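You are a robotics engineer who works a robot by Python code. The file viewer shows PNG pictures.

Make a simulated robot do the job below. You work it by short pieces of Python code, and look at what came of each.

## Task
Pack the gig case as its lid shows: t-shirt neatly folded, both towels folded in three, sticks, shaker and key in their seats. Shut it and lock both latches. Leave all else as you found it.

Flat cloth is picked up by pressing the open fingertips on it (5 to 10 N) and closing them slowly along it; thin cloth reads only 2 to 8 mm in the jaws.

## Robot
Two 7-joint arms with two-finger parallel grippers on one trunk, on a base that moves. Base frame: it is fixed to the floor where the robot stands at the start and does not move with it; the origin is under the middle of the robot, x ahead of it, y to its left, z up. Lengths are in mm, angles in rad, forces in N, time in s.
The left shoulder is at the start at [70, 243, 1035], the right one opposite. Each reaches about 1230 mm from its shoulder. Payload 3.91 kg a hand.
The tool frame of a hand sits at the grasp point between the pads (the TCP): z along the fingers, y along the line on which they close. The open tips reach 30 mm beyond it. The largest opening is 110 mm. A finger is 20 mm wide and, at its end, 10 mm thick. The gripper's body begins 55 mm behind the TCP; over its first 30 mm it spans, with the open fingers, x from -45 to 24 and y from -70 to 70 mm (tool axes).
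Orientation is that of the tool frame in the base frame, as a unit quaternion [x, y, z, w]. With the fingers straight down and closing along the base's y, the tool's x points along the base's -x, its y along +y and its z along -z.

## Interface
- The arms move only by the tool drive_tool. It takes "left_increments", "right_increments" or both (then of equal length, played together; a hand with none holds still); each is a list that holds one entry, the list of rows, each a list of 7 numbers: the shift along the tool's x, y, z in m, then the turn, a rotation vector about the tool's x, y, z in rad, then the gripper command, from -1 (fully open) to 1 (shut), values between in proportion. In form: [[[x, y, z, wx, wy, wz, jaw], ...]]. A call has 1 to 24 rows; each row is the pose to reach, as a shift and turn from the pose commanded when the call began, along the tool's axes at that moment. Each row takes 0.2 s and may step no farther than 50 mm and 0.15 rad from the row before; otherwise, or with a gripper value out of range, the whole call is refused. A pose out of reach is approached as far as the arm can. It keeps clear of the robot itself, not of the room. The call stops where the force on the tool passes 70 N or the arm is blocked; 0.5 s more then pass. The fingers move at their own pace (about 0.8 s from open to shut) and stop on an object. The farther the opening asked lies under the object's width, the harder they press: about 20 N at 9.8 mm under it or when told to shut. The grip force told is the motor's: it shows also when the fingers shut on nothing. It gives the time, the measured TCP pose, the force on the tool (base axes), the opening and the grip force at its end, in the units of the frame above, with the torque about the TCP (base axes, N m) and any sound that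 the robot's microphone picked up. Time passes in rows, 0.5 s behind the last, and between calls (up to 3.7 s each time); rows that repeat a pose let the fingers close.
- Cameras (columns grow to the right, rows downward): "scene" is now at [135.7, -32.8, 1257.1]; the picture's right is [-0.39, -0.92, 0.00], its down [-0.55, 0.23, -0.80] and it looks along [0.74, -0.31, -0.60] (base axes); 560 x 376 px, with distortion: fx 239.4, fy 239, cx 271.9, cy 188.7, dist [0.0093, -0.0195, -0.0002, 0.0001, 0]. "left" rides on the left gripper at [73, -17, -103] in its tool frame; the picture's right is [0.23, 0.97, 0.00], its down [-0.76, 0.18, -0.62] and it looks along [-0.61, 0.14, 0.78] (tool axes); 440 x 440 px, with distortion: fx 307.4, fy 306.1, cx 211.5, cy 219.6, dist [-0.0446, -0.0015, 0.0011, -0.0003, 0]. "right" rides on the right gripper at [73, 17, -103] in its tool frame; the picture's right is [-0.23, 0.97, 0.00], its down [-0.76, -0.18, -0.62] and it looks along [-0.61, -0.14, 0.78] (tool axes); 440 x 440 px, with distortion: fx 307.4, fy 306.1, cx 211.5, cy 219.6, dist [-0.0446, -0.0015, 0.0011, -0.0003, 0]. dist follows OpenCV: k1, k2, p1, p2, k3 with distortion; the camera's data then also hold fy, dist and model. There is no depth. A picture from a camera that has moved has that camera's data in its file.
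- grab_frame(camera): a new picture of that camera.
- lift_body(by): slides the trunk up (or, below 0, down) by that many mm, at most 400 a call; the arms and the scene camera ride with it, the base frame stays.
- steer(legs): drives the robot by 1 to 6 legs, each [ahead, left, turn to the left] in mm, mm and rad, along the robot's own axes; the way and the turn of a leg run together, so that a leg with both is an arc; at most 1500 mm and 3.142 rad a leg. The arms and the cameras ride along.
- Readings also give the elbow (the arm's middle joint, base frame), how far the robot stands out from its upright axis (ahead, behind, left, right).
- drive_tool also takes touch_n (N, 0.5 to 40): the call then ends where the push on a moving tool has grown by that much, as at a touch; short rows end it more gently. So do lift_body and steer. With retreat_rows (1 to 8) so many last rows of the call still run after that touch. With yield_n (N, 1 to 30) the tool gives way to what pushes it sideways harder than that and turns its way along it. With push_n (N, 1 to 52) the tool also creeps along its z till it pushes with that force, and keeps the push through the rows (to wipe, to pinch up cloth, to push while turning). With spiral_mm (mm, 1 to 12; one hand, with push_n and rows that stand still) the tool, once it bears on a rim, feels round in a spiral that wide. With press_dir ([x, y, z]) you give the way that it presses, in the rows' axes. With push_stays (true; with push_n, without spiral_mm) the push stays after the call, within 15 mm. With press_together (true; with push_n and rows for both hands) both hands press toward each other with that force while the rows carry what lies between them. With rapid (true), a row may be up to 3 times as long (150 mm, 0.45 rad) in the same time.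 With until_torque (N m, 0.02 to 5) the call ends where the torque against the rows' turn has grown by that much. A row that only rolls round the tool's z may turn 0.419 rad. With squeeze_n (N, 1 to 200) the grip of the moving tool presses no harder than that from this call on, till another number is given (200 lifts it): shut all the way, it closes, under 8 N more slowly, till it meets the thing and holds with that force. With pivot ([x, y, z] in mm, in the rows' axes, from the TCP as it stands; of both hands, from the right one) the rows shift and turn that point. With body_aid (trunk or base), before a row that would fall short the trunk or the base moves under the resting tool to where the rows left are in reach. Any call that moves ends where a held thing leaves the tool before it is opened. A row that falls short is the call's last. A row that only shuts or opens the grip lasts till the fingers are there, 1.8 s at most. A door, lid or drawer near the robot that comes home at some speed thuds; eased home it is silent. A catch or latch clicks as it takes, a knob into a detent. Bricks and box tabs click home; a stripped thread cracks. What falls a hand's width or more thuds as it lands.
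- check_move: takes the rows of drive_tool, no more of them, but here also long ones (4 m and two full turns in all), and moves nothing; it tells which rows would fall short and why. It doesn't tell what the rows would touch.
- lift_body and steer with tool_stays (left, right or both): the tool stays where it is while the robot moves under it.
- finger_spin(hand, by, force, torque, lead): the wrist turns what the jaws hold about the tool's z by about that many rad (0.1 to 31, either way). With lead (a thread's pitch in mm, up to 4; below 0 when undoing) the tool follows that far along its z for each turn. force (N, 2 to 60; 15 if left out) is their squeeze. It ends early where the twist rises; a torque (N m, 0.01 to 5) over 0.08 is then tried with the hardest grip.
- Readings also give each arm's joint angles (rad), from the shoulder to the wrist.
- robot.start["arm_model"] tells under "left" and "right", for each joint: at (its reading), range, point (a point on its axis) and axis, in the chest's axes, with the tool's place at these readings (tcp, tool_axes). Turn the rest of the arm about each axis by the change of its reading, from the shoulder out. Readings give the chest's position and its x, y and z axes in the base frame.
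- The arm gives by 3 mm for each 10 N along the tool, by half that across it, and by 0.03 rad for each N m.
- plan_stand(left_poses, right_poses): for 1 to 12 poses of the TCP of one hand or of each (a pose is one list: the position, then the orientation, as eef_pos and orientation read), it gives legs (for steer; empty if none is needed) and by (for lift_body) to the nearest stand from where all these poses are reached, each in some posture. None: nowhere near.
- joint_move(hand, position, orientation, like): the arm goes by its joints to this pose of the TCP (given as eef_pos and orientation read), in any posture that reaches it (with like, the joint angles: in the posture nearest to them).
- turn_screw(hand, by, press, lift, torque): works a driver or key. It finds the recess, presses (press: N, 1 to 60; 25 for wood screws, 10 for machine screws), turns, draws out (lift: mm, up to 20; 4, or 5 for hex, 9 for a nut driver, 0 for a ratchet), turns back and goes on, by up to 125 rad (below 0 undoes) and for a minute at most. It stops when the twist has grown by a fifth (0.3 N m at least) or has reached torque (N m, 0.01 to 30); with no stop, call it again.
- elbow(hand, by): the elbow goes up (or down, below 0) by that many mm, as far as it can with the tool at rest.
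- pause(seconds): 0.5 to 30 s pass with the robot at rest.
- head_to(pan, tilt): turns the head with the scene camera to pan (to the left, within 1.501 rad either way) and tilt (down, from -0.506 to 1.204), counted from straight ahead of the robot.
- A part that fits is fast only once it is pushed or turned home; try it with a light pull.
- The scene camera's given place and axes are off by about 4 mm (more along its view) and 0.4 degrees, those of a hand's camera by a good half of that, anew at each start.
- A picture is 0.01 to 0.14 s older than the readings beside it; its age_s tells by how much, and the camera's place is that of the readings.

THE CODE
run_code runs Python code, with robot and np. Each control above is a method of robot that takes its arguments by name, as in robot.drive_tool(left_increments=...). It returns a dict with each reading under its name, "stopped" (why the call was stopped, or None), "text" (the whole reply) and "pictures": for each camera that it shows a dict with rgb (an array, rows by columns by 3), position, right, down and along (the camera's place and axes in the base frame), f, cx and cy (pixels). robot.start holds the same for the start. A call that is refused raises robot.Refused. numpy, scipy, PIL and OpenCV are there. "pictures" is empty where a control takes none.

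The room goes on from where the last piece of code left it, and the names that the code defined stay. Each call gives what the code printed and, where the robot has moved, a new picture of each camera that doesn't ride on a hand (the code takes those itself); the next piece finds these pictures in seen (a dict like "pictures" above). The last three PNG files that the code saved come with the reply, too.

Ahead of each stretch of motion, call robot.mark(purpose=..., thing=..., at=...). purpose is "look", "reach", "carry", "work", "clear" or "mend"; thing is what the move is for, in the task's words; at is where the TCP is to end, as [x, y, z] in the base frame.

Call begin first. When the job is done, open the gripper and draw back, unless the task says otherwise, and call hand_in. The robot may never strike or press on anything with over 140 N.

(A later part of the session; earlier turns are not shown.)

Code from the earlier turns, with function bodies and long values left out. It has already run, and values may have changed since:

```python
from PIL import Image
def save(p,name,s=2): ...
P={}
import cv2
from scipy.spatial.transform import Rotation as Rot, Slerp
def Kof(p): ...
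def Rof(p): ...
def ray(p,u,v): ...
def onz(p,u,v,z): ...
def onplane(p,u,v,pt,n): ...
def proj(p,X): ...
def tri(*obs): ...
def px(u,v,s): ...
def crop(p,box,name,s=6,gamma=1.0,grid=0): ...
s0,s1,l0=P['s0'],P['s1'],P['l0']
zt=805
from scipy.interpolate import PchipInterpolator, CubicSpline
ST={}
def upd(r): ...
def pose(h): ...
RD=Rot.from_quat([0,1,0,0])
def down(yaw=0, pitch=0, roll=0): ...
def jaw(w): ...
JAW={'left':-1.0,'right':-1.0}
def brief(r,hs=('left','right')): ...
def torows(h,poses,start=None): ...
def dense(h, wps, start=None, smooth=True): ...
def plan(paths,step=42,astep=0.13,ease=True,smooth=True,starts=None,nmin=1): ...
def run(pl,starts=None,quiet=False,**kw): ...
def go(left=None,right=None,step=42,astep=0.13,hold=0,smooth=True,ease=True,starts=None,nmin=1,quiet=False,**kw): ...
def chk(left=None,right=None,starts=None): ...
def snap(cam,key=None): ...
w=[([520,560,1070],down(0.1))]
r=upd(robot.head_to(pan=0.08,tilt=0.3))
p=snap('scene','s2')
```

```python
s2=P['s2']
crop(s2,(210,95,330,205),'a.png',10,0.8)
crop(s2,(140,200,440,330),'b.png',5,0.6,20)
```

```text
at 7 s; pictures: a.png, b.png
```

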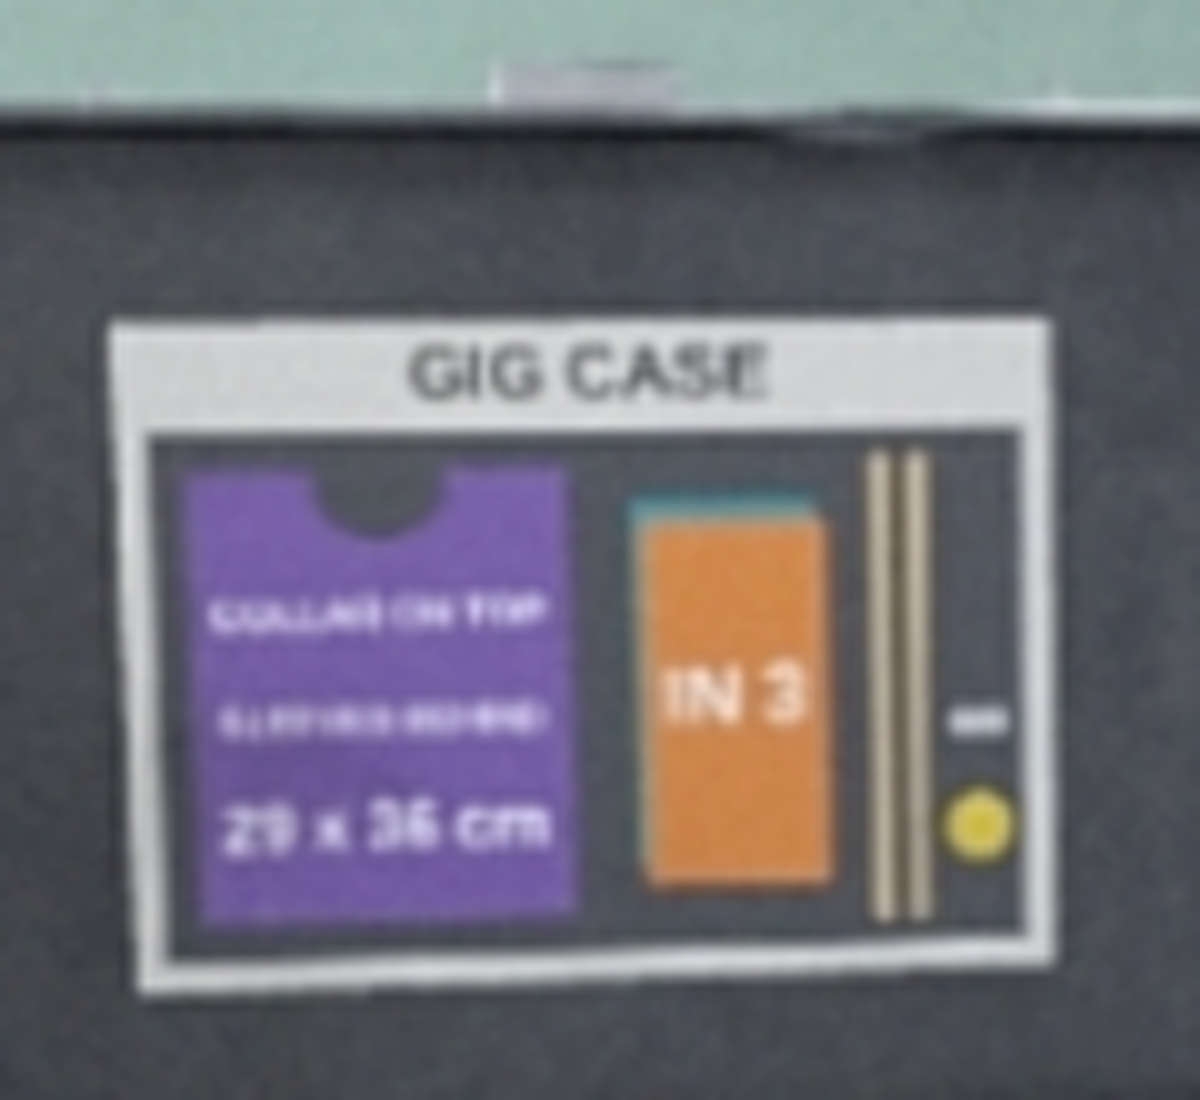

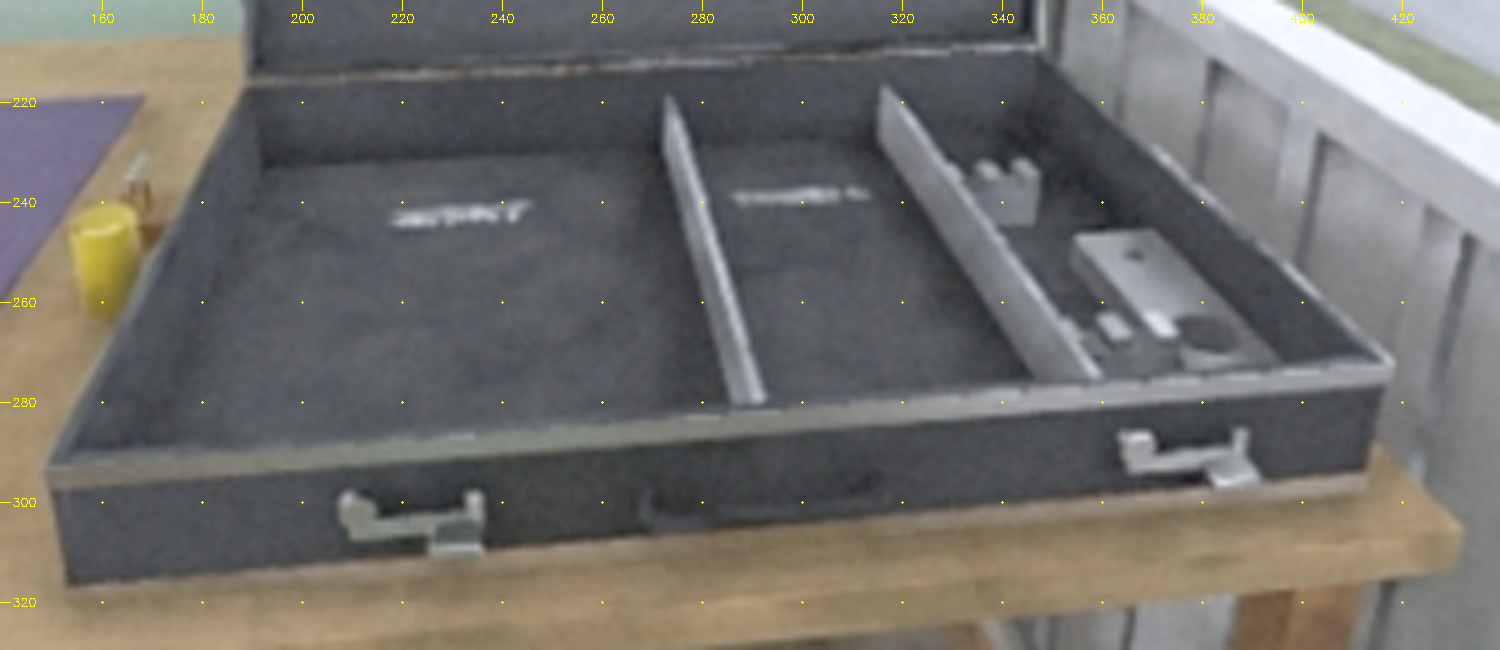

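```python
TH=0.197
def T2B(x,y,z=0): return np.array([x*np.cos(TH)-y*np.sin(TH),x*np.sin(TH)+y*np.cos(TH),z])
def B2T(p): p=np.array(p,float); return np.array([p[0]*np.cos(TH)+p[1]*np.sin(TH),-p[0]*np.sin(TH)+p[1]*np.cos(TH),p[2] if len(p)>2 else 0])
robot.mark(purpose='reach',thing='t-shirt',at=[450,1400,1320])
r=upd(robot.lift_body(by=260)); brief(r)
r=upd(robot.steer(legs=[[120,760,0.202]])); print(r['text'])
r=upd(robot.head_to(pan=0.0,tilt=0.8))
p=snap('scene','s3'); save(p,'s.png',3)
print(B2T(ST['robot x, y, heading'][:2]))
```

```text
t=11.1 stopped=None
 left pos [520.2, 558.8, 1332.4] q [-0.05, 0.999, 0.002, 0.0] F [0.3, 0.1, -0.2] T [0.0, 0.04, 0.0] w 110.2 g 0.0 elbow [123.0, 781.0, 1320.0] j [1.897, 1.531, -1.415, 2.08, 1.826, -1.983, 0.7]
 right pos [633.0, -611.6, 1320.5] q [0.0, 1.0, -0.002, 0.0] F [-0.2, 0.3, 0.3] T [-0.05, -0.02, -0.01] w 110.2 g 0.1 elbow [173.0, -769.0, 1376.0] j [2.367, 1.391, -2.058, 1.796, -1.374, 1.829, -2.745]
clock: 15.9
left_eef_pos: [429.9, 1414.6, 1334.0]
left_orientation: [-0.155, 0.988, 0.003, 0.0]
left_wrist_force: [0.1, 0.0, 0.0]
left_wrist_torque: [-0.01, 0.01, 0.0]
left_gripper_width: 110.2
left_grasp_force: 0.0
left_joint angles: [1.901, 1.543, -1.414, 2.084, 1.827, -1.984, 0.695]
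left_elbow: [-11.0, 1551.0, 1319.1]
right_eef_pos: [786.7, 293.9, 1319.9]
right_orientation: [-0.106, 0.994, -0.001, 0.0]
right_wrist_force: [-0.3, -0.1, 0.1]
right_wrist_torque: [0.01, -0.03, 0.01]
right_gripper_width: 110.2
right_grasp_force: 0.1
right_joint angles: [2.375, 1.396, -2.053, 1.808, -1.372, 1.838, -2.735]
right_elbow: [367.0, 45.0, 1375.0]
trunk travel left (down, up): [-741.0, 199.0]
robot x, y, heading: [34.9, 763.7, 0.214]
stands out: [690.0, 270.0, 860.0, 850.0]
chest position: [46.1, 761.9, 1293.6]
chest axes: [[0.9775, 0.2108, -0.0057], [-0.2108, 0.9775, 0.0009], [0.0058, 0.0003, 1.0]]
head pan, tilt: [0.08, 0.3]
[183.6 741.8   0. ]
at 17 s; pictures: scene, s.png
```

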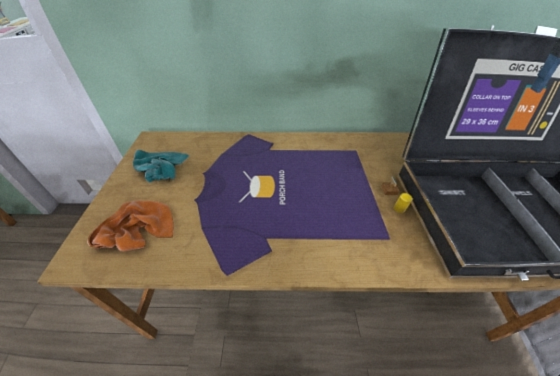

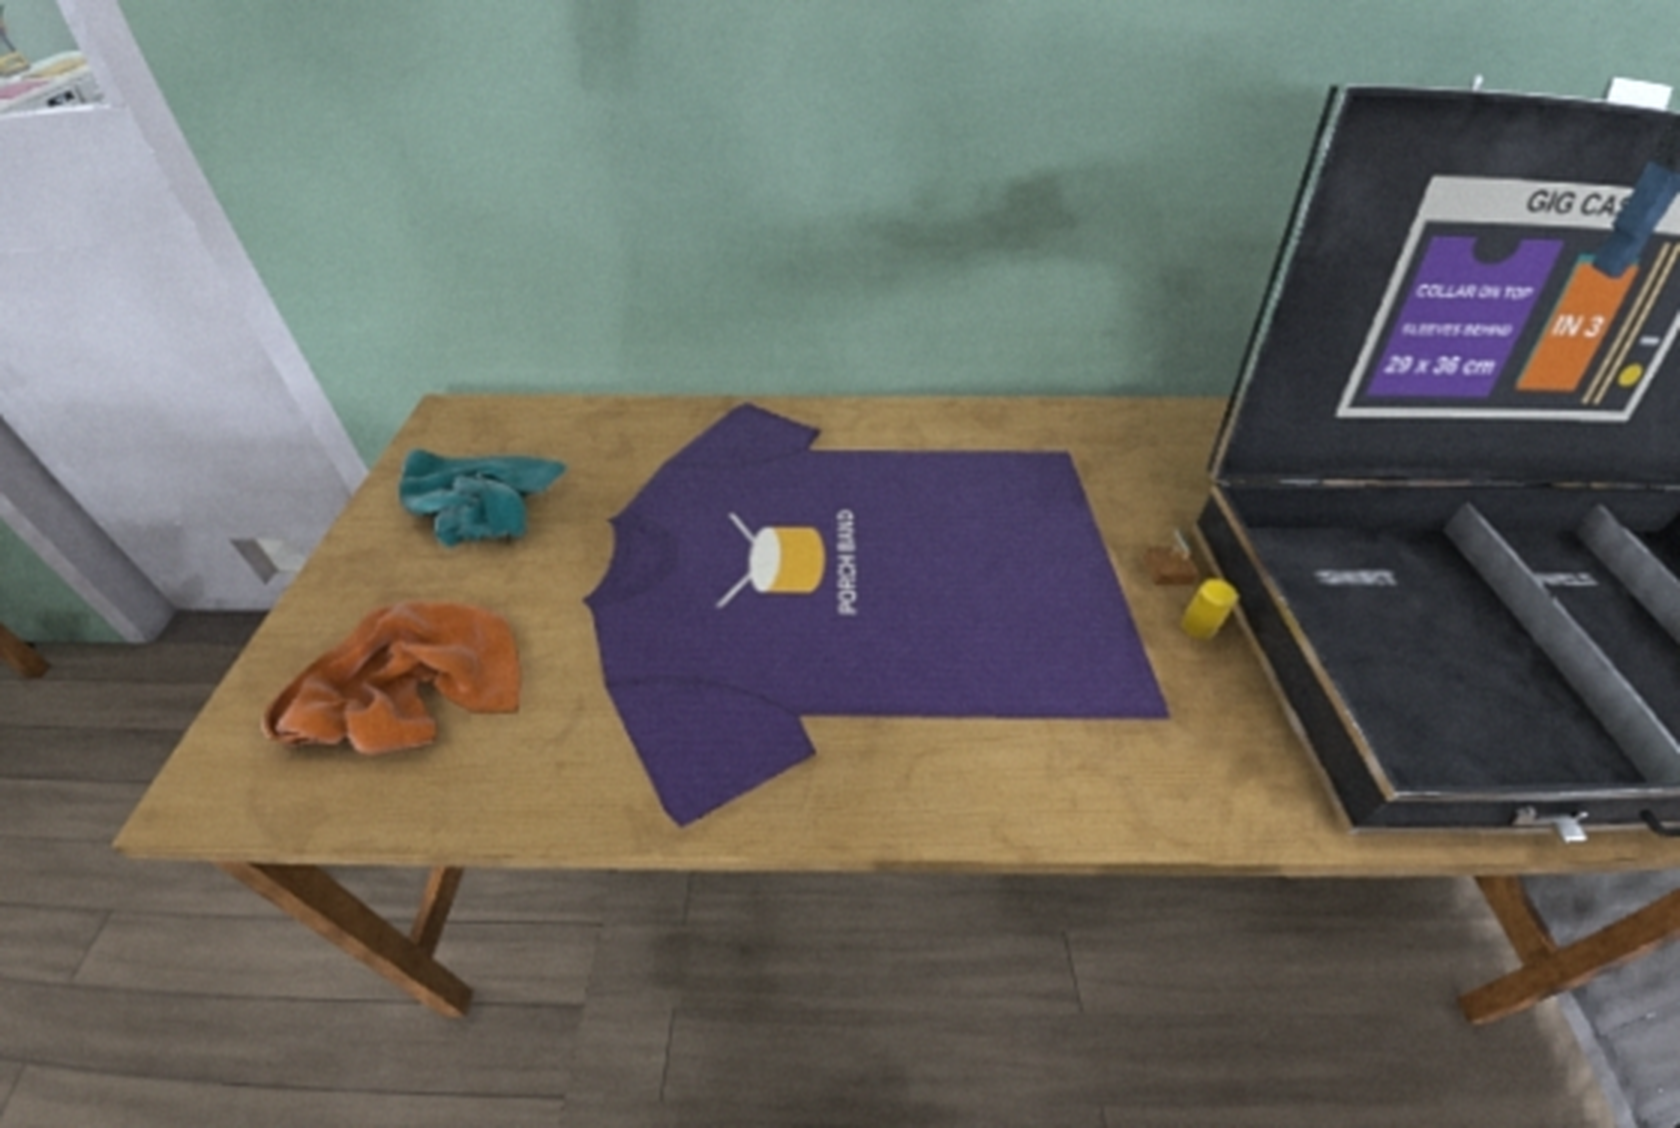

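```python
s3=P['s3']
print(s3['position'])
for n,obs in dict(hemN=[(s1,*px(808,543,3)),(s2,*px(363,864,3)),(s3,*px(1169,718,3))],hemF=[(s1,*px(937,402,3)),(s2,*px(506,657,3)),(s3,*px(1070,452,3))],
  slv=[(s1,*px(748,360,3)),(s2,*px(264,653,3)),(s3,*px(821,430,3))],tabFL=[(s1,*px(143,433,3)),(s3,*px(114,848,3))],
  caseFLb=[(s0,20.5,281),(s1,291.5,209.5),(s2,152.7,316.3),(s3,*px(1348,830,3))],caseFLt=[(s1,292.5,191),(s2,148.5,292.7),(s3,*px(1392,797,3))],
  caseBLt=[(s1,333,134.5),(s2,188.5,217),(s3,*px(1213,485,3))],lidTL=[(s1,*px(1073,10,3)),(s2,*px(551,317,3)),(s3,*px(1336,86,3))],
  shakertop=[(s1,303,152.5),(s2,160.5,243),(s3,*px(1219,591,3))],keytop=[(s2,167.3,233),(s3,*px(1181,543,3))]).items():
    X,e=tri(*obs); print(n,X,B2T(X),e)
def topview(p,z,xr,yr,name=None,sc=1.0,gamma=0.8,grid=50,marks=()):
    # table frame; picture up = +X, picture left = +Y
    xs=np.arange(xr[1],xr[0],-1/sc); ys=np.arange(yr[1],yr[0],-1/sc)
    Y,X=np.meshgrid(ys,xs); W=np.stack([X*np.cos(TH)-Y*np.sin(TH),X*np.sin(TH)+Y*np.cos(TH),np.full_like(X,z)],-1)
    c=(W-p['position'])@Rof(p); x=c[...,0]/c[...,2]; y=c[...,1]/c[...,2]; r2=x*x+y*y; k1,k2,p1,p2,k3=p['dist']
    f=1+k1*r2+k2*r2*r2; u=p['f']*(x*f+2*p1*x*y+p2*(r2+2*x*x))+p['cx']; v=p['fy']*(y*f+p1*(r2+2*y*y)+2*p2*x*y)+p['cy']
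    u[(c[...,2]<=0)|(r2>2.5)]=-10
    a=cv2.remap(np.asarray(p['rgb']).astype(np.uint8),u.astype(np.float32),v.astype(np.float32),cv2.INTER_CUBIC)
    raw=a.copy(); a=(255*(a/255.)**gamma).astype(np.uint8)
    if grid:
        for gx in range(int(np.ceil(xr[0]/grid)*grid),int(xr[1]),grid):
            r_=int(round((xr[1]-gx)*sc)); cv2.putText(a,str(gx),(2,r_+4),0,0.42,(255,255,255),1)
            for gy in range(int(np.ceil(yr[0]/grid)*grid),int(yr[1]),grid):
                cv2.circle(a,(int(round((yr[1]-gy)*sc)),r_),2 if (gx%100==0 and gy%100==0) else 1,(255,255,255),-1)
        for gy in range(int(np.ceil(yr[0]/grid)*grid),int(yr[1]),grid):
            cv2.putText(a,str(gy),(int((yr[1]-gy)*sc)-14,12),0,0.42,(255,255,255),1)
    for m in marks: cv2.drawMarker(a,(int((yr[1]-m[1])*sc),int((xr[1]-m[0])*sc)),(255,0,0),cv2.MARKER_CROSS,12,1)
    if name: Image.fromarray(a).save(name)
    return raw
topview(s3,815,(520,1420),(-100,1500),'a.png',1.0);
```

```text
[ 175.4  790.5 1503.7]
hemN [686.6 495.9 804.3] [770.4 351.9 804.3] [0.7, 0.2, 0.6]
hemF [1162.4  592.3  805.7] [1255.8  353.3  805.7] [1.4, 2.6, 1.6]
slv [1139.2  991.9  804.5] [1311.3  749.7  804.5] [1.7, 0.1, 1.6]
tabFL [ 311.8 1538.7  798.2] [ 606.9 1447.9  798.2] [3.8, 3.8]
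caseFLb [586.8 338.6 813.3] [641.7 217.2 813.3] [0.7, 4.1, 1.1, 4.4]
caseFLt [584.9 336.8 884.3] [639.5 215.8 884.3] [2.0, 1.9, 2.5]
caseBLt [1024.1  425.9  882.5] [1087.7  217.2  882.5] [3.7, 2.1, 1.6]
lidTL [1132.9  450.4 1320.6] [1199.1  219.9 1320.6] [1.6, 0.9, 1.0]
shakertop [830.7 446.1 871.6] [901.9 274.9 871.6] [2.4, 2.3, 0.3]
keytop [925.7 471.1 856.4] [1000.   280.8  856.4] [0.5, 0.5]
at 17 s; pictures: a.png
```

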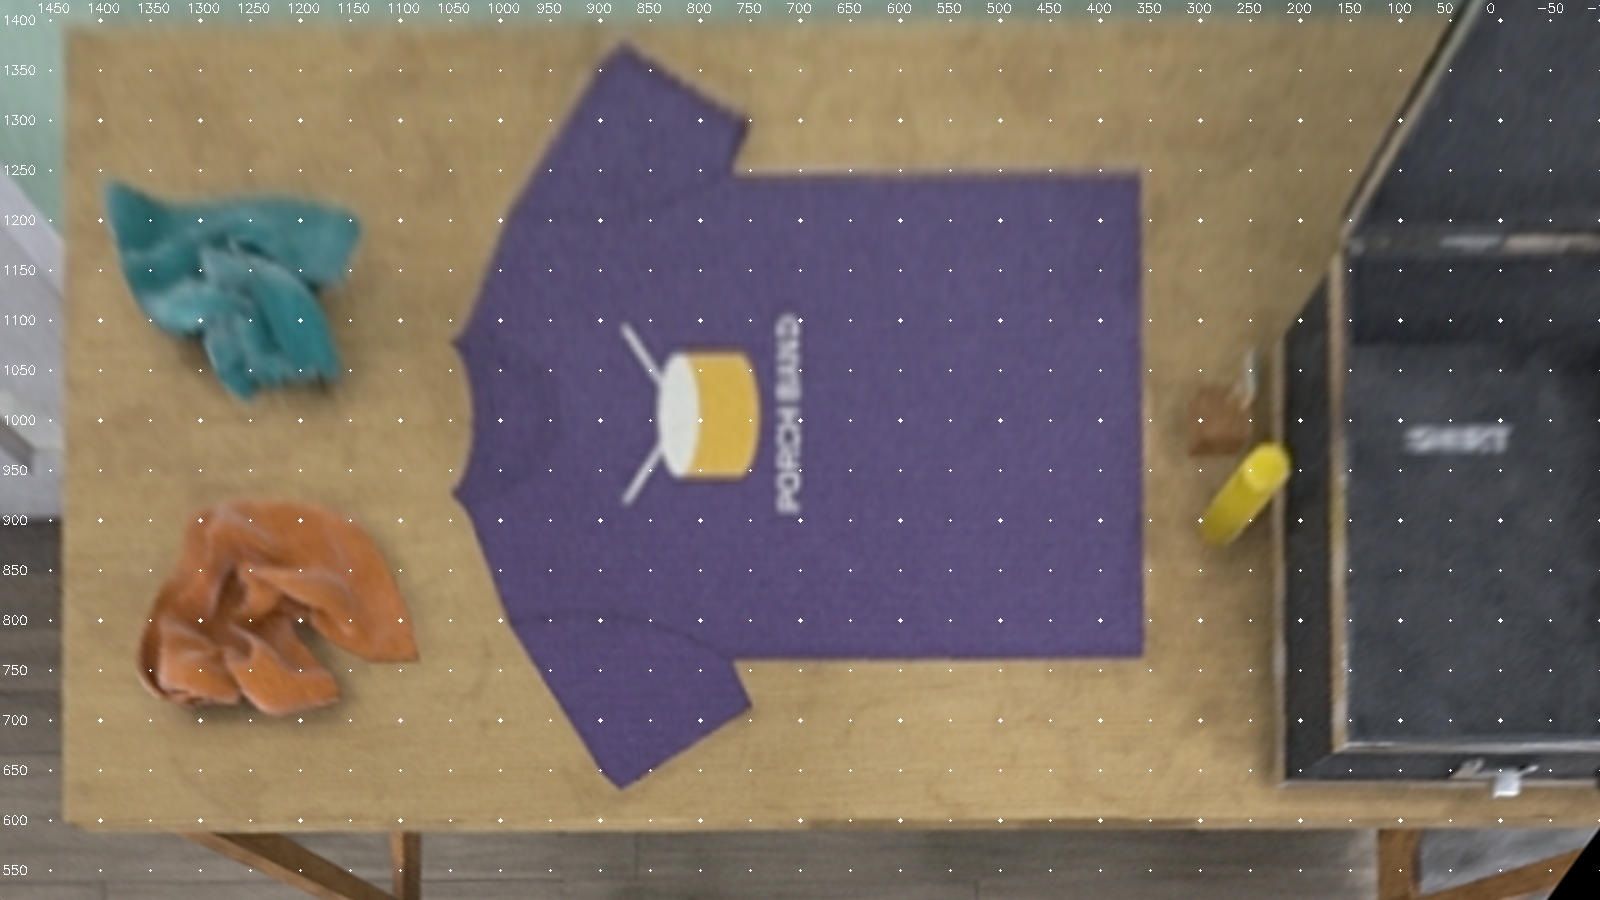

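```python
def outline(p,z,xr,yr,test,eps=5):
    raw=topview(p,z,xr,yr,None,1.0,grid=0); m=test(raw.astype(int)).astype(np.uint8)
    m=cv2.morphologyEx(m,cv2.MORPH_CLOSE,np.ones((5,5)))
    cs,_=cv2.findContours(m,cv2.RETR_EXTERNAL,cv2.CHAIN_APPROX_NONE); c=max(cs,key=cv2.contourArea)
    a=cv2.approxPolyDP(c,eps,True)[:,0]; return np.c_[xr[1]-a[:,1],yr[1]-a[:,0]],cv2.contourArea(c)
purple=lambda a:(a[...,2]>a[...,1]-8)&(a[...,0]>a[...,1]+2)
print(outline(s3,805,(560,1420),(300,1100),purple))
topview(s3,805,(560,1420),(200,1120),'a.png',1.4);
```

```text
(array([[1381,  896],
       [1225,  994],
       [1090, 1050],
       [1028, 1033],
       [ 987, 1033],
       [ 932, 1050],
       [ 912, 1035],
       [ 797,  992],
       [ 652,  901],
       [ 637,  876],
       [ 715,  754],
       [ 726,  750],
       [ 756,  764],
       [ 766,  760],
       [ 770,  354],
       [1260,  355],
       [1260,  753],
       [1267,  763],
       [1300,  754],
       [1321,  760],
       [1392,  873]], dtype=int32), 367505.5)
at 17 s; pictures: a.png
```

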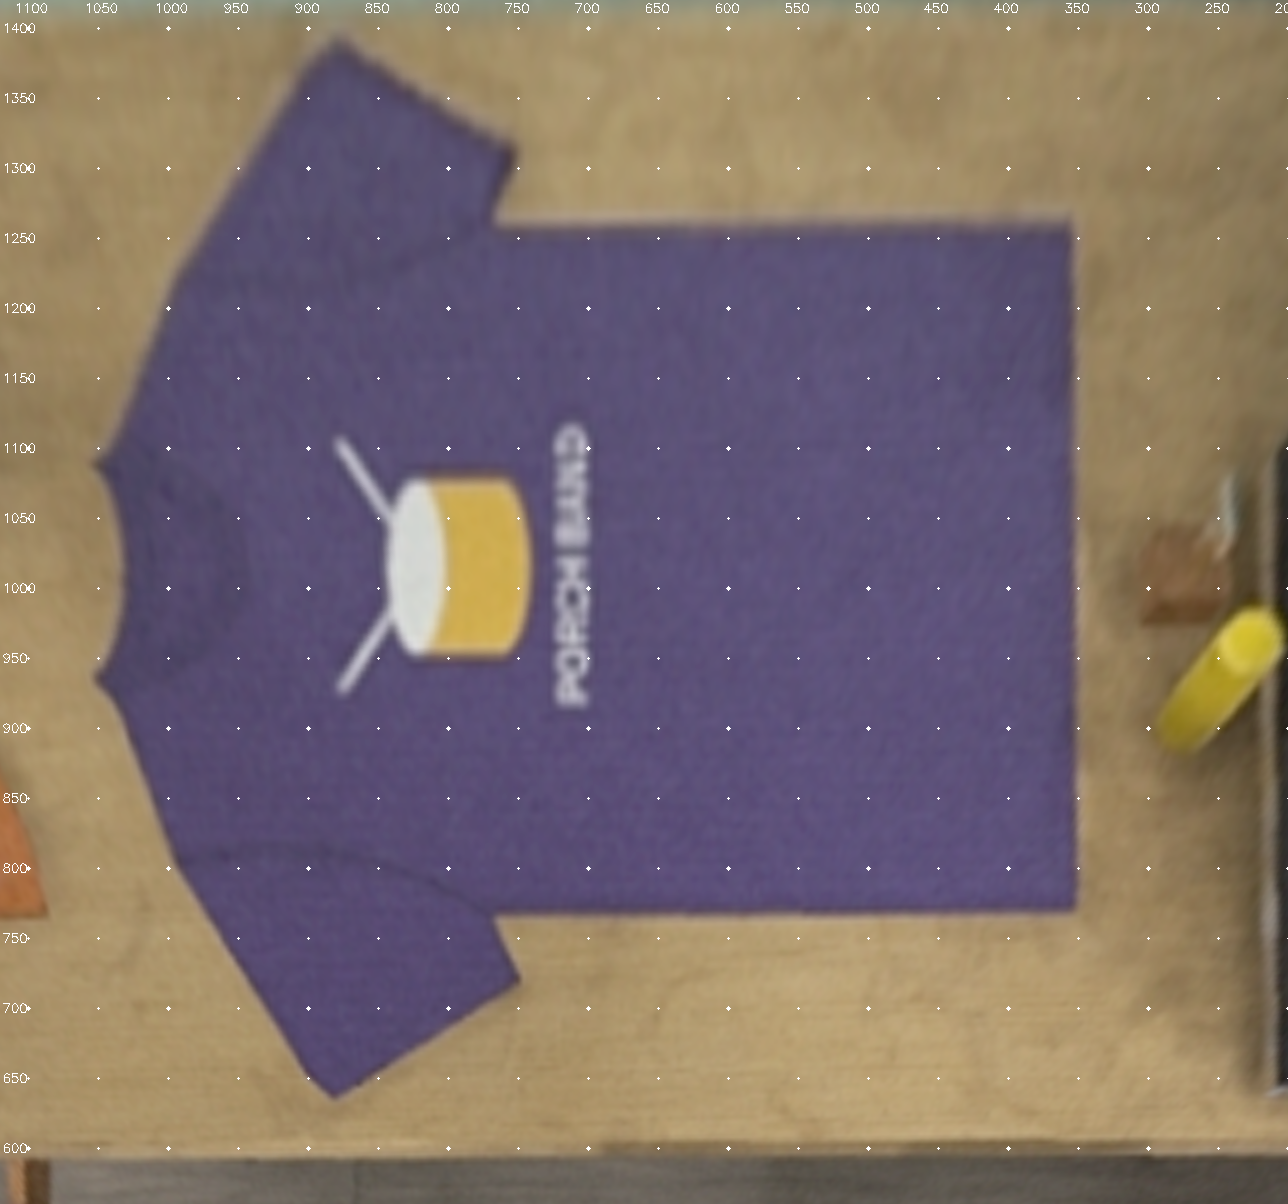

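```python
RT=Rot.from_euler('z',TH)
def tp(x,y,z): return T2B(x,y,z)
def td(yaw_deg=0,tilt_deg=0,toward_deg=0):
    # hand down with yaw in the table frame; fingers swung by tilt toward the table direction toward_deg
    d=np.array([np.cos(np.radians(toward_deg)),np.sin(np.radians(toward_deg)),0]); ax=np.cross([0,0,-1],d)
    return RT*Rot.from_rotvec(ax*np.radians(tilt_deg))*Rot.from_euler('z',np.radians(yaw_deg))*RD
def tip(x,y,z,Rr,j=None): return (tp(x,y,z)-30*Rr.apply([0,0,1]),Rr,j)   # waypoint given by the fingertips
def tipof(h):
    p,Rr=pose(h); return B2T(p+30*Rr.apply([0,0,1]))
def brief(r,hs=('left','right')):
    s='t=%.1f stopped=%s'%(r['clock'],r['stopped'])
    for h in hs:
        p,Rr=pose(h); M=(RT.inv()*Rr).as_matrix()
        s+='\n %s tipT %s zdir %s xdir %s F_T %s Tq %s w %.1f g %.1f elbowT %s j %s'%(h,tipof(h),list(M[:,2].round(2)),list(M[:,0].round(2)),B2T(r[h+'_wrist_force']),r[h+'_wrist_torque'],r[h+'_gripper_width'],r[h+'_grasp_force'],B2T(r[h+'_elbow']).round(),r[h+'_joint angles'])
    s=s.replace('np.float64','')
    known=('clock','left_','right_','trunk travel','robot x','stands out','chest','head pan')
    ex=[l for l in r['text'].split('\n') if not l.startswith(known)]
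    if ex: s+='\n '+' | '.join(ex)
    print(s)
def base(): 
    x,y,h=ST['robot x, y, heading']; b=B2T([x,y]); return np.array([b[0],b[1],h-TH])
def drive_to(X,Y,H=0.0,**kw):
    b=base(); d=np.array([X-b[0],Y-b[1]]); dh=H-b[2]; a=b[2]+dh/2
    k=1 if abs(dh)<1e-4 else (dh/2)/np.sin(dh/2)
    leg=[float(k*(d[0]*np.cos(a)+d[1]*np.sin(a))),float(k*(-d[0]*np.sin(a)+d[1]*np.cos(a))),float(dh)]
    r=upd(robot.steer(legs=[leg],**kw)); print('base',base().round(3).tolist(),'chest z',r['chest position'][2],'stopped',r['stopped']); return r
def mark(purpose,thing,w): robot.mark(purpose=purpose,thing=thing,at=[float(v) for v in (w[0] if isinstance(w,tuple) else w)])
ZT=804
RA=td(-90)
mark('reach','t-shirt',tip(870,995,ZT,RA))
drive_to(300,700,0)
brief(ST)
wl=[tip(870,995,ZT+110,RA,jaw(50))]; wr=[tip(870,375,ZT+110,RA,jaw(50))]
chk(left=wl,right=wr)
```

```text
base [306.763, 699.589, 0.0] chest z 1293.6 stopped None
t=19.4 stopped=None
 left tipT [ 824.8 1254.3 1303.8] zdir [(0.0), (0.01), (-1.0)] xdir [(-1.0), (-0.1), (-0.0)] F_T [ 0.2 -0.2 -0.2] Tq [0.03, 0.03, 0.0] w 110.2 g 0.1 elbowT [ 422. 1479. 1319.] j [1.901, 1.543, -1.412, 2.086, 1.827, -1.984, 0.695]
 right tipT [ 937.5   83.4 1290.4] zdir [(-0.0), (-0.0), (-1.0)] xdir [(-1.0), (0.0), (0.0)] F_T [-0.1  0.4  0. ] Tq [-0.06, -0.02, 0.0] w 110.2 g 0.0 elbowT [ 475.  -72. 1375.] j [2.375, 1.396, -2.053, 1.81, -1.372, 1.84, -2.735]
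every row is in reach
at 19 s; pictures: scene
```

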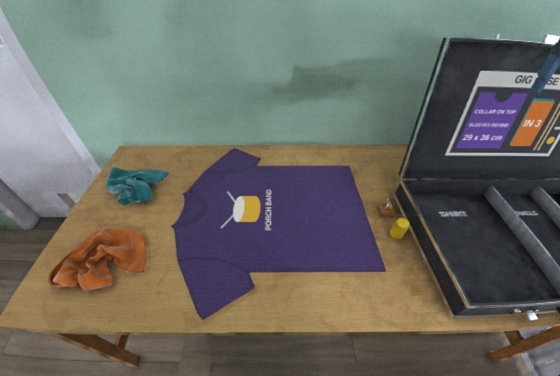

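```python
s4=snap('scene','s4'); print(outline(s4,805,(560,1420),(300,1100),purple)[0].tolist())
go(left=[tip(860,1030,ZT+230,td(-70),jaw(60)),tip(870,995,ZT+25,RA,jaw(50))],right=[tip(875,340,ZT+230,td(-70),jaw(60)),tip(870,375,ZT+25,RA,jaw(50))])
save(snap('left','l1'),'l.png'); save(snap('right','r1'),'r.png')
```

```text
[[1387, 892], [1241, 986], [1111, 1037], [1094, 1051], [1041, 1034], [962, 1039], [938, 1052], [911, 1035], [795, 991], [645, 895], [636, 879], [715, 753], [766, 762], [769, 355], [1261, 355], [1262, 758], [1320, 758], [1392, 879]]
t=23.9 stopped=None
 left tipT [870.3 995.7 828.9] zdir [(-0.0), (-0.0), (-1.0)] xdir [(0.0), (1.0), (-0.0)] F_T [ 0.3 -0.1  0.1] Tq [0.0, 0.04, 0.0] w 50.8 g 0.1 elbowT [ 634. 1410. 1221.] j [1.316, 1.115, -1.812, 2.182, 1.189, -1.257, -0.429]
 right tipT [870.1 375.9 830.5] zdir [(0.0), (-0.0), (-1.0)] xdir [(0.0), (1.0), (-0.0)] F_T [-0.1  0.3  0.4] Tq [-0.04, -0.02, 0.01] w 49.7 g 0.0 elbowT [ 646.  -15. 1284.] j [1.593, 1.107, -2.138, 2.18, -1.909, 1.119, -0.422]
 left joints allow a turn about the tool's z of: [2.618, -3.491] | right joints allow a turn about the tool's z of: [3.491, -2.618]
at 24 s; pictures: scene, l.png, r.png
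```

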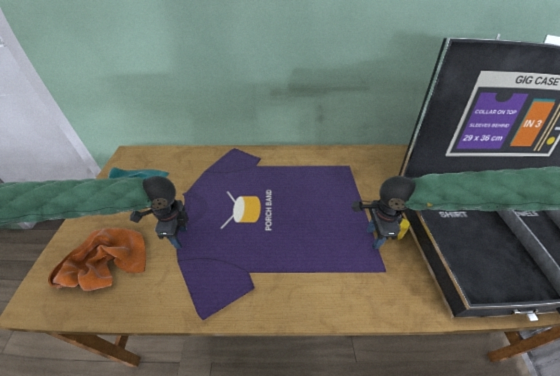

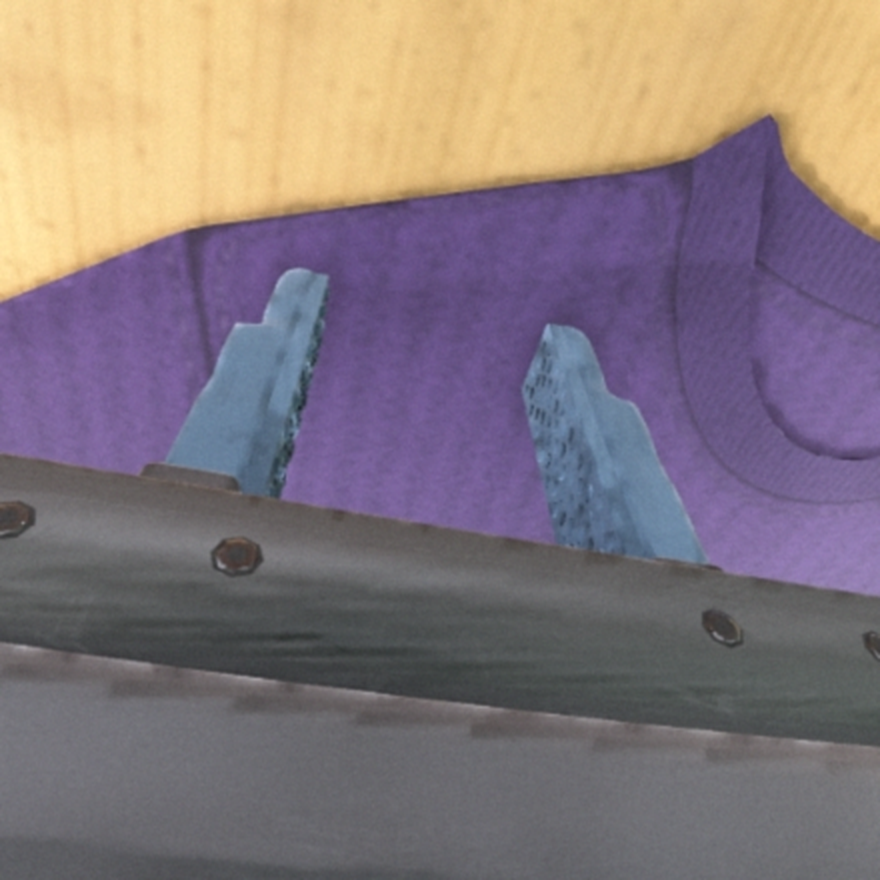

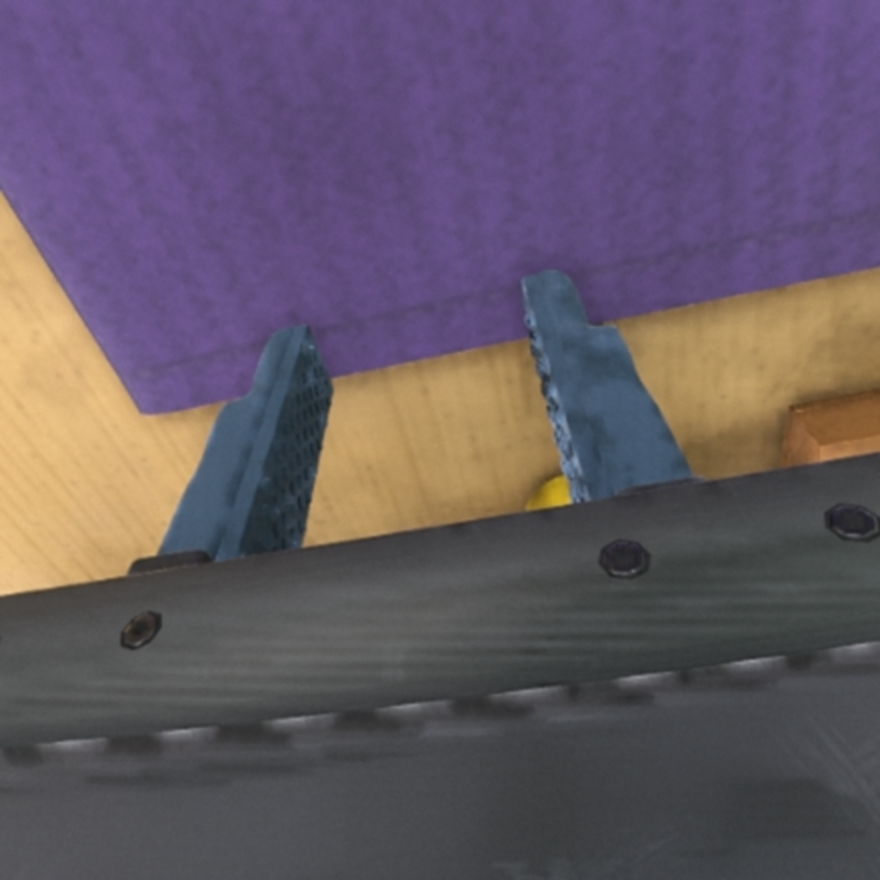

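```python
def oT(p,u,v,z,s=1): return B2T(onz(p,*px(u,v,s),z))
print('hem corner',oT(P['r1'],143,413,804,2),'hem',oT(P['r1'],530,340,804,2),'shoulder',oT(P['l1'],187,230,804,2),oT(P['l1'],450,192,804,2),oT(P['l1'],770,115,804,2))
print(B2T(tri((P['r1'],*px(143,413,2)),(s3,*px(1169,718,3)))[0]),B2T(tri((P['l1'],*px(770,115,2)),(s3,*px(583,600,3)))[0]))
def still(hs,n,j0=None,j1=None):
    a={}
    for h in hs:
        js=np.linspace(JAW[h] if j0 is None else j0,JAW[h] if j1 is None else j1,n+1)[1:]
        a[h+'_increments']=[[[0,0,0,0,0,0,float(j)] for j in js]]; JAW[h]=float(js[-1])
    return a
mark('work','t-shirt',tip(870,995,ZT,RA))
go(left=[tip(870,995,ZT+4,RA)],right=[tip(870,375,ZT+4,RA)],step=12)
r=upd(robot.drive_tool(**still(('left','right'),4),push_n=7)); brief(r)
```

```text
hem corner [773.1 356.6 804. ] hem [897.4 354.5 804. ] shoulder [ 805.1 1000.6  804. ] [ 869.5 1025.3  804. ] [ 938.3 1060.8  804. ]
[770.7 353.1 801.6] [ 947.3 1059.6  789.2]
t=25.1 stopped=None
 left tipT [870.3 995.6 808.1] zdir [(-0.0), (-0.0), (-1.0)] xdir [(0.0), (1.0), (-0.0)] F_T [0.  0.1 0. ] Tq [-0.02, 0.0, 0.01] w 50.8 g 0.0 elbowT [ 637. 1407. 1212.] j [1.288, 1.103, -1.819, 2.159, 1.162, -1.234, -0.428]
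 right tipT [868.8 374.8 808.2] zdir [(0.0), (-0.0), (-1.0)] xdir [(0.0), (1.0), (-0.0)] F_T [-0.1  0.4  0.4] Tq [-0.06, -0.03, 0.01] w 49.7 g 0.0 elbowT [ 650.  -12. 1274.] j [1.557, 1.094, -2.142, 2.157, -1.936, 1.094, -0.417]
 left joints allow a turn about the tool's z of: [2.618, -3.491] | right joints allow a turn about the tool's z of: [3.491, -2.618]
t=26.5 stopped=None
 left tipT [870.3 995.5 802.2] zdir [(-0.0), (-0.0), (-1.0)] xdir [(0.0), (1.0), (-0.0)] F_T [-0.7  0.7  8. ] Tq [0.03, -0.03, 0.02] w 49.7 g 0.1 elbowT [ 638. 1405. 1209.] j [1.279, 1.098, -1.82, 2.15, 1.155, -1.225, -0.426]
 right tipT [869.9 374.6 803. ] zdir [(0.0), (-0.0), (-1.0)] xdir [(-0.0), (1.0), (-0.0)] F_T [-1.1 -0.8  7.2] Tq [0.03, 0.01, 0.01] w 49.7 g 0.1 elbowT [ 653.  -10. 1271.] j [1.548, 1.089, -2.142, 2.147, -1.941, 1.089, -0.417]
 left joints allow a turn about the tool's z of: [2.618, -3.491] | right joints allow a turn about the tool's z of: [3.491, -2.618]
at 27 s; pictures: scene
```

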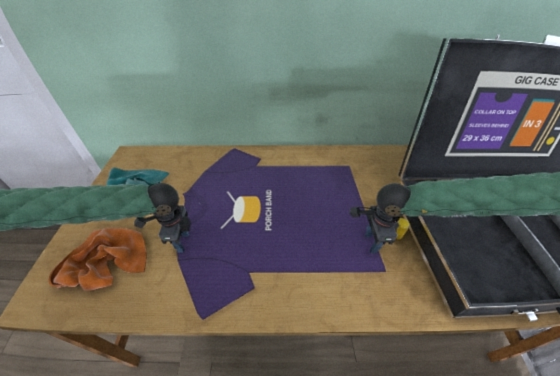

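```python
r=upd(robot.drive_tool(**still(('left','right'),8,None,1.0),push_n=7)); brief(r)
def hands(name='h.png',kl=None,kr=None):
    a=snap('left',kl);b=snap('right',kr)
    im=np.hstack([a['rgb'],b['rgb']]).astype(np.uint8); Image.fromarray(cv2.resize(im,None,fx=1.8,fy=1.8,interpolation=cv2.INTER_CUBIC)).save(name); return a,b
hands();
```

```text
t=34.9 stopped=None
 left tipT [870.6 995.1 802.3] zdir [(-0.0), (-0.0), (-1.0)] xdir [(0.0), (1.0), (-0.0)] F_T [-0.4 -1.5  7.4] Tq [-0.05, 0.01, -0.01] w 7.9 g 2.4 elbowT [ 638. 1405. 1209.] j [1.278, 1.098, -1.817, 2.149, 1.161, -1.227, -0.431]
 right tipT [870.2 375.  803.1] zdir [(-0.0), (0.0), (-1.0)] xdir [(-0.0), (1.0), (0.0)] F_T [-0.7  0.5  7.5] Tq [-0.06, 0.03, -0.01] w 8.3 g 2.5 elbowT [ 654.   -9. 1271.] j [1.546, 1.087, -2.138, 2.143, -1.932, 1.091, -0.424]
 left joints allow a turn about the tool's z of: [2.618, -3.491] | right joints allow a turn about the tool's z of: [3.491, -2.618]
at 35 s; pictures: scene, h.png
```

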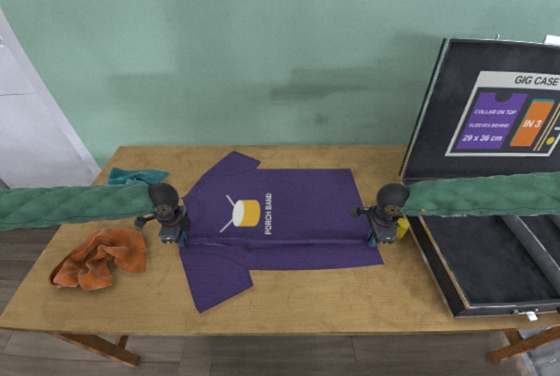

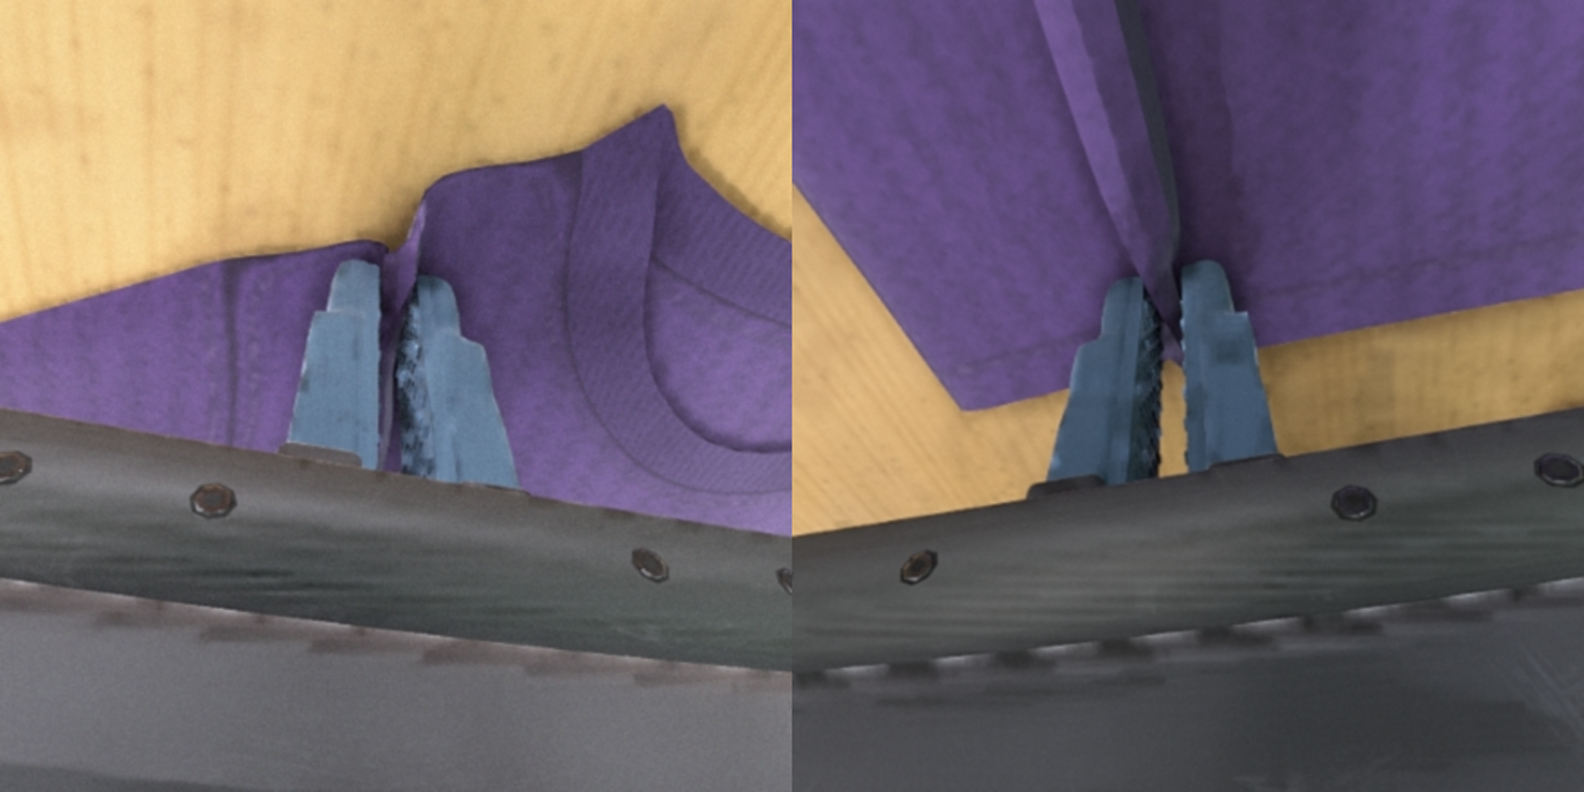

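```python
ZT=802
r=upd(robot.drive_tool(**still(('left','right'),2))); brief(r)
go(left=[tip(880,997,ZT+30,RA),tip(1075,998,ZT+245,RA)],right=[tip(880,373,ZT+30,RA),tip(1075,372,ZT+245,RA)],step=22)
hands(); save(snap('scene'),'s.png',3)
```

```text
t=35.4 stopped=None
 left tipT [870.6 995.1 802.3] zdir [(-0.0), (-0.0), (-1.0)] xdir [(0.0), (1.0), (-0.0)] F_T [-0.4 -1.5  7.3] Tq [-0.05, 0.01, -0.01] w 7.9 g 2.2 elbowT [ 638. 1405. 1209.] j [1.278, 1.098, -1.817, 2.149, 1.161, -1.227, -0.431]
 right tipT [870.2 375.  803.1] zdir [(-0.0), (0.0), (-1.0)] xdir [(-0.0), (1.0), (0.0)] F_T [-0.7  0.6  7.5] Tq [-0.08, 0.04, -0.01] w 8.3 g 3.0 elbowT [ 654.   -9. 1271.] j [1.546, 1.087, -2.138, 2.143, -1.932, 1.091, -0.424]
 left joints allow a turn about the tool's z of: [2.618, -3.491] | right joints allow a turn about the tool's z of: [3.491, -2.618]
t=39.2 stopped=None
 left tipT [1073.5  997.2 1045.5] zdir [(0.0), (0.01), (-1.0)] xdir [(0.0), (1.0), (0.01)] F_T [ 0.2 -1.  -0.6] Tq [-0.02, 0.02, -0.01] w 4.3 g 17.8 elbowT [ 717. 1360. 1297.] j [1.578, 0.955, -1.62, 1.845, 1.548, -1.525, -0.681]
 right tipT [1074.1  371.7 1045. ] zdir [(0.0), (-0.0), (-1.0)] xdir [(0.0), (1.0), (-0.0)] F_T [-0.1  0.9  0.1] Tq [0.01, -0.02, 0.0] w 4.0 g 18.6 elbowT [ 706.   31. 1367.] j [1.822, 0.96, -1.939, 1.834, -1.48, 1.37, -0.726]
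 left joints allow a turn about the tool's z of: [2.269, -3.665] | right joints allow a turn about the tool's z of: [3.665, -2.269]
at 41 s; pictures: scene, h.png, s.png
```

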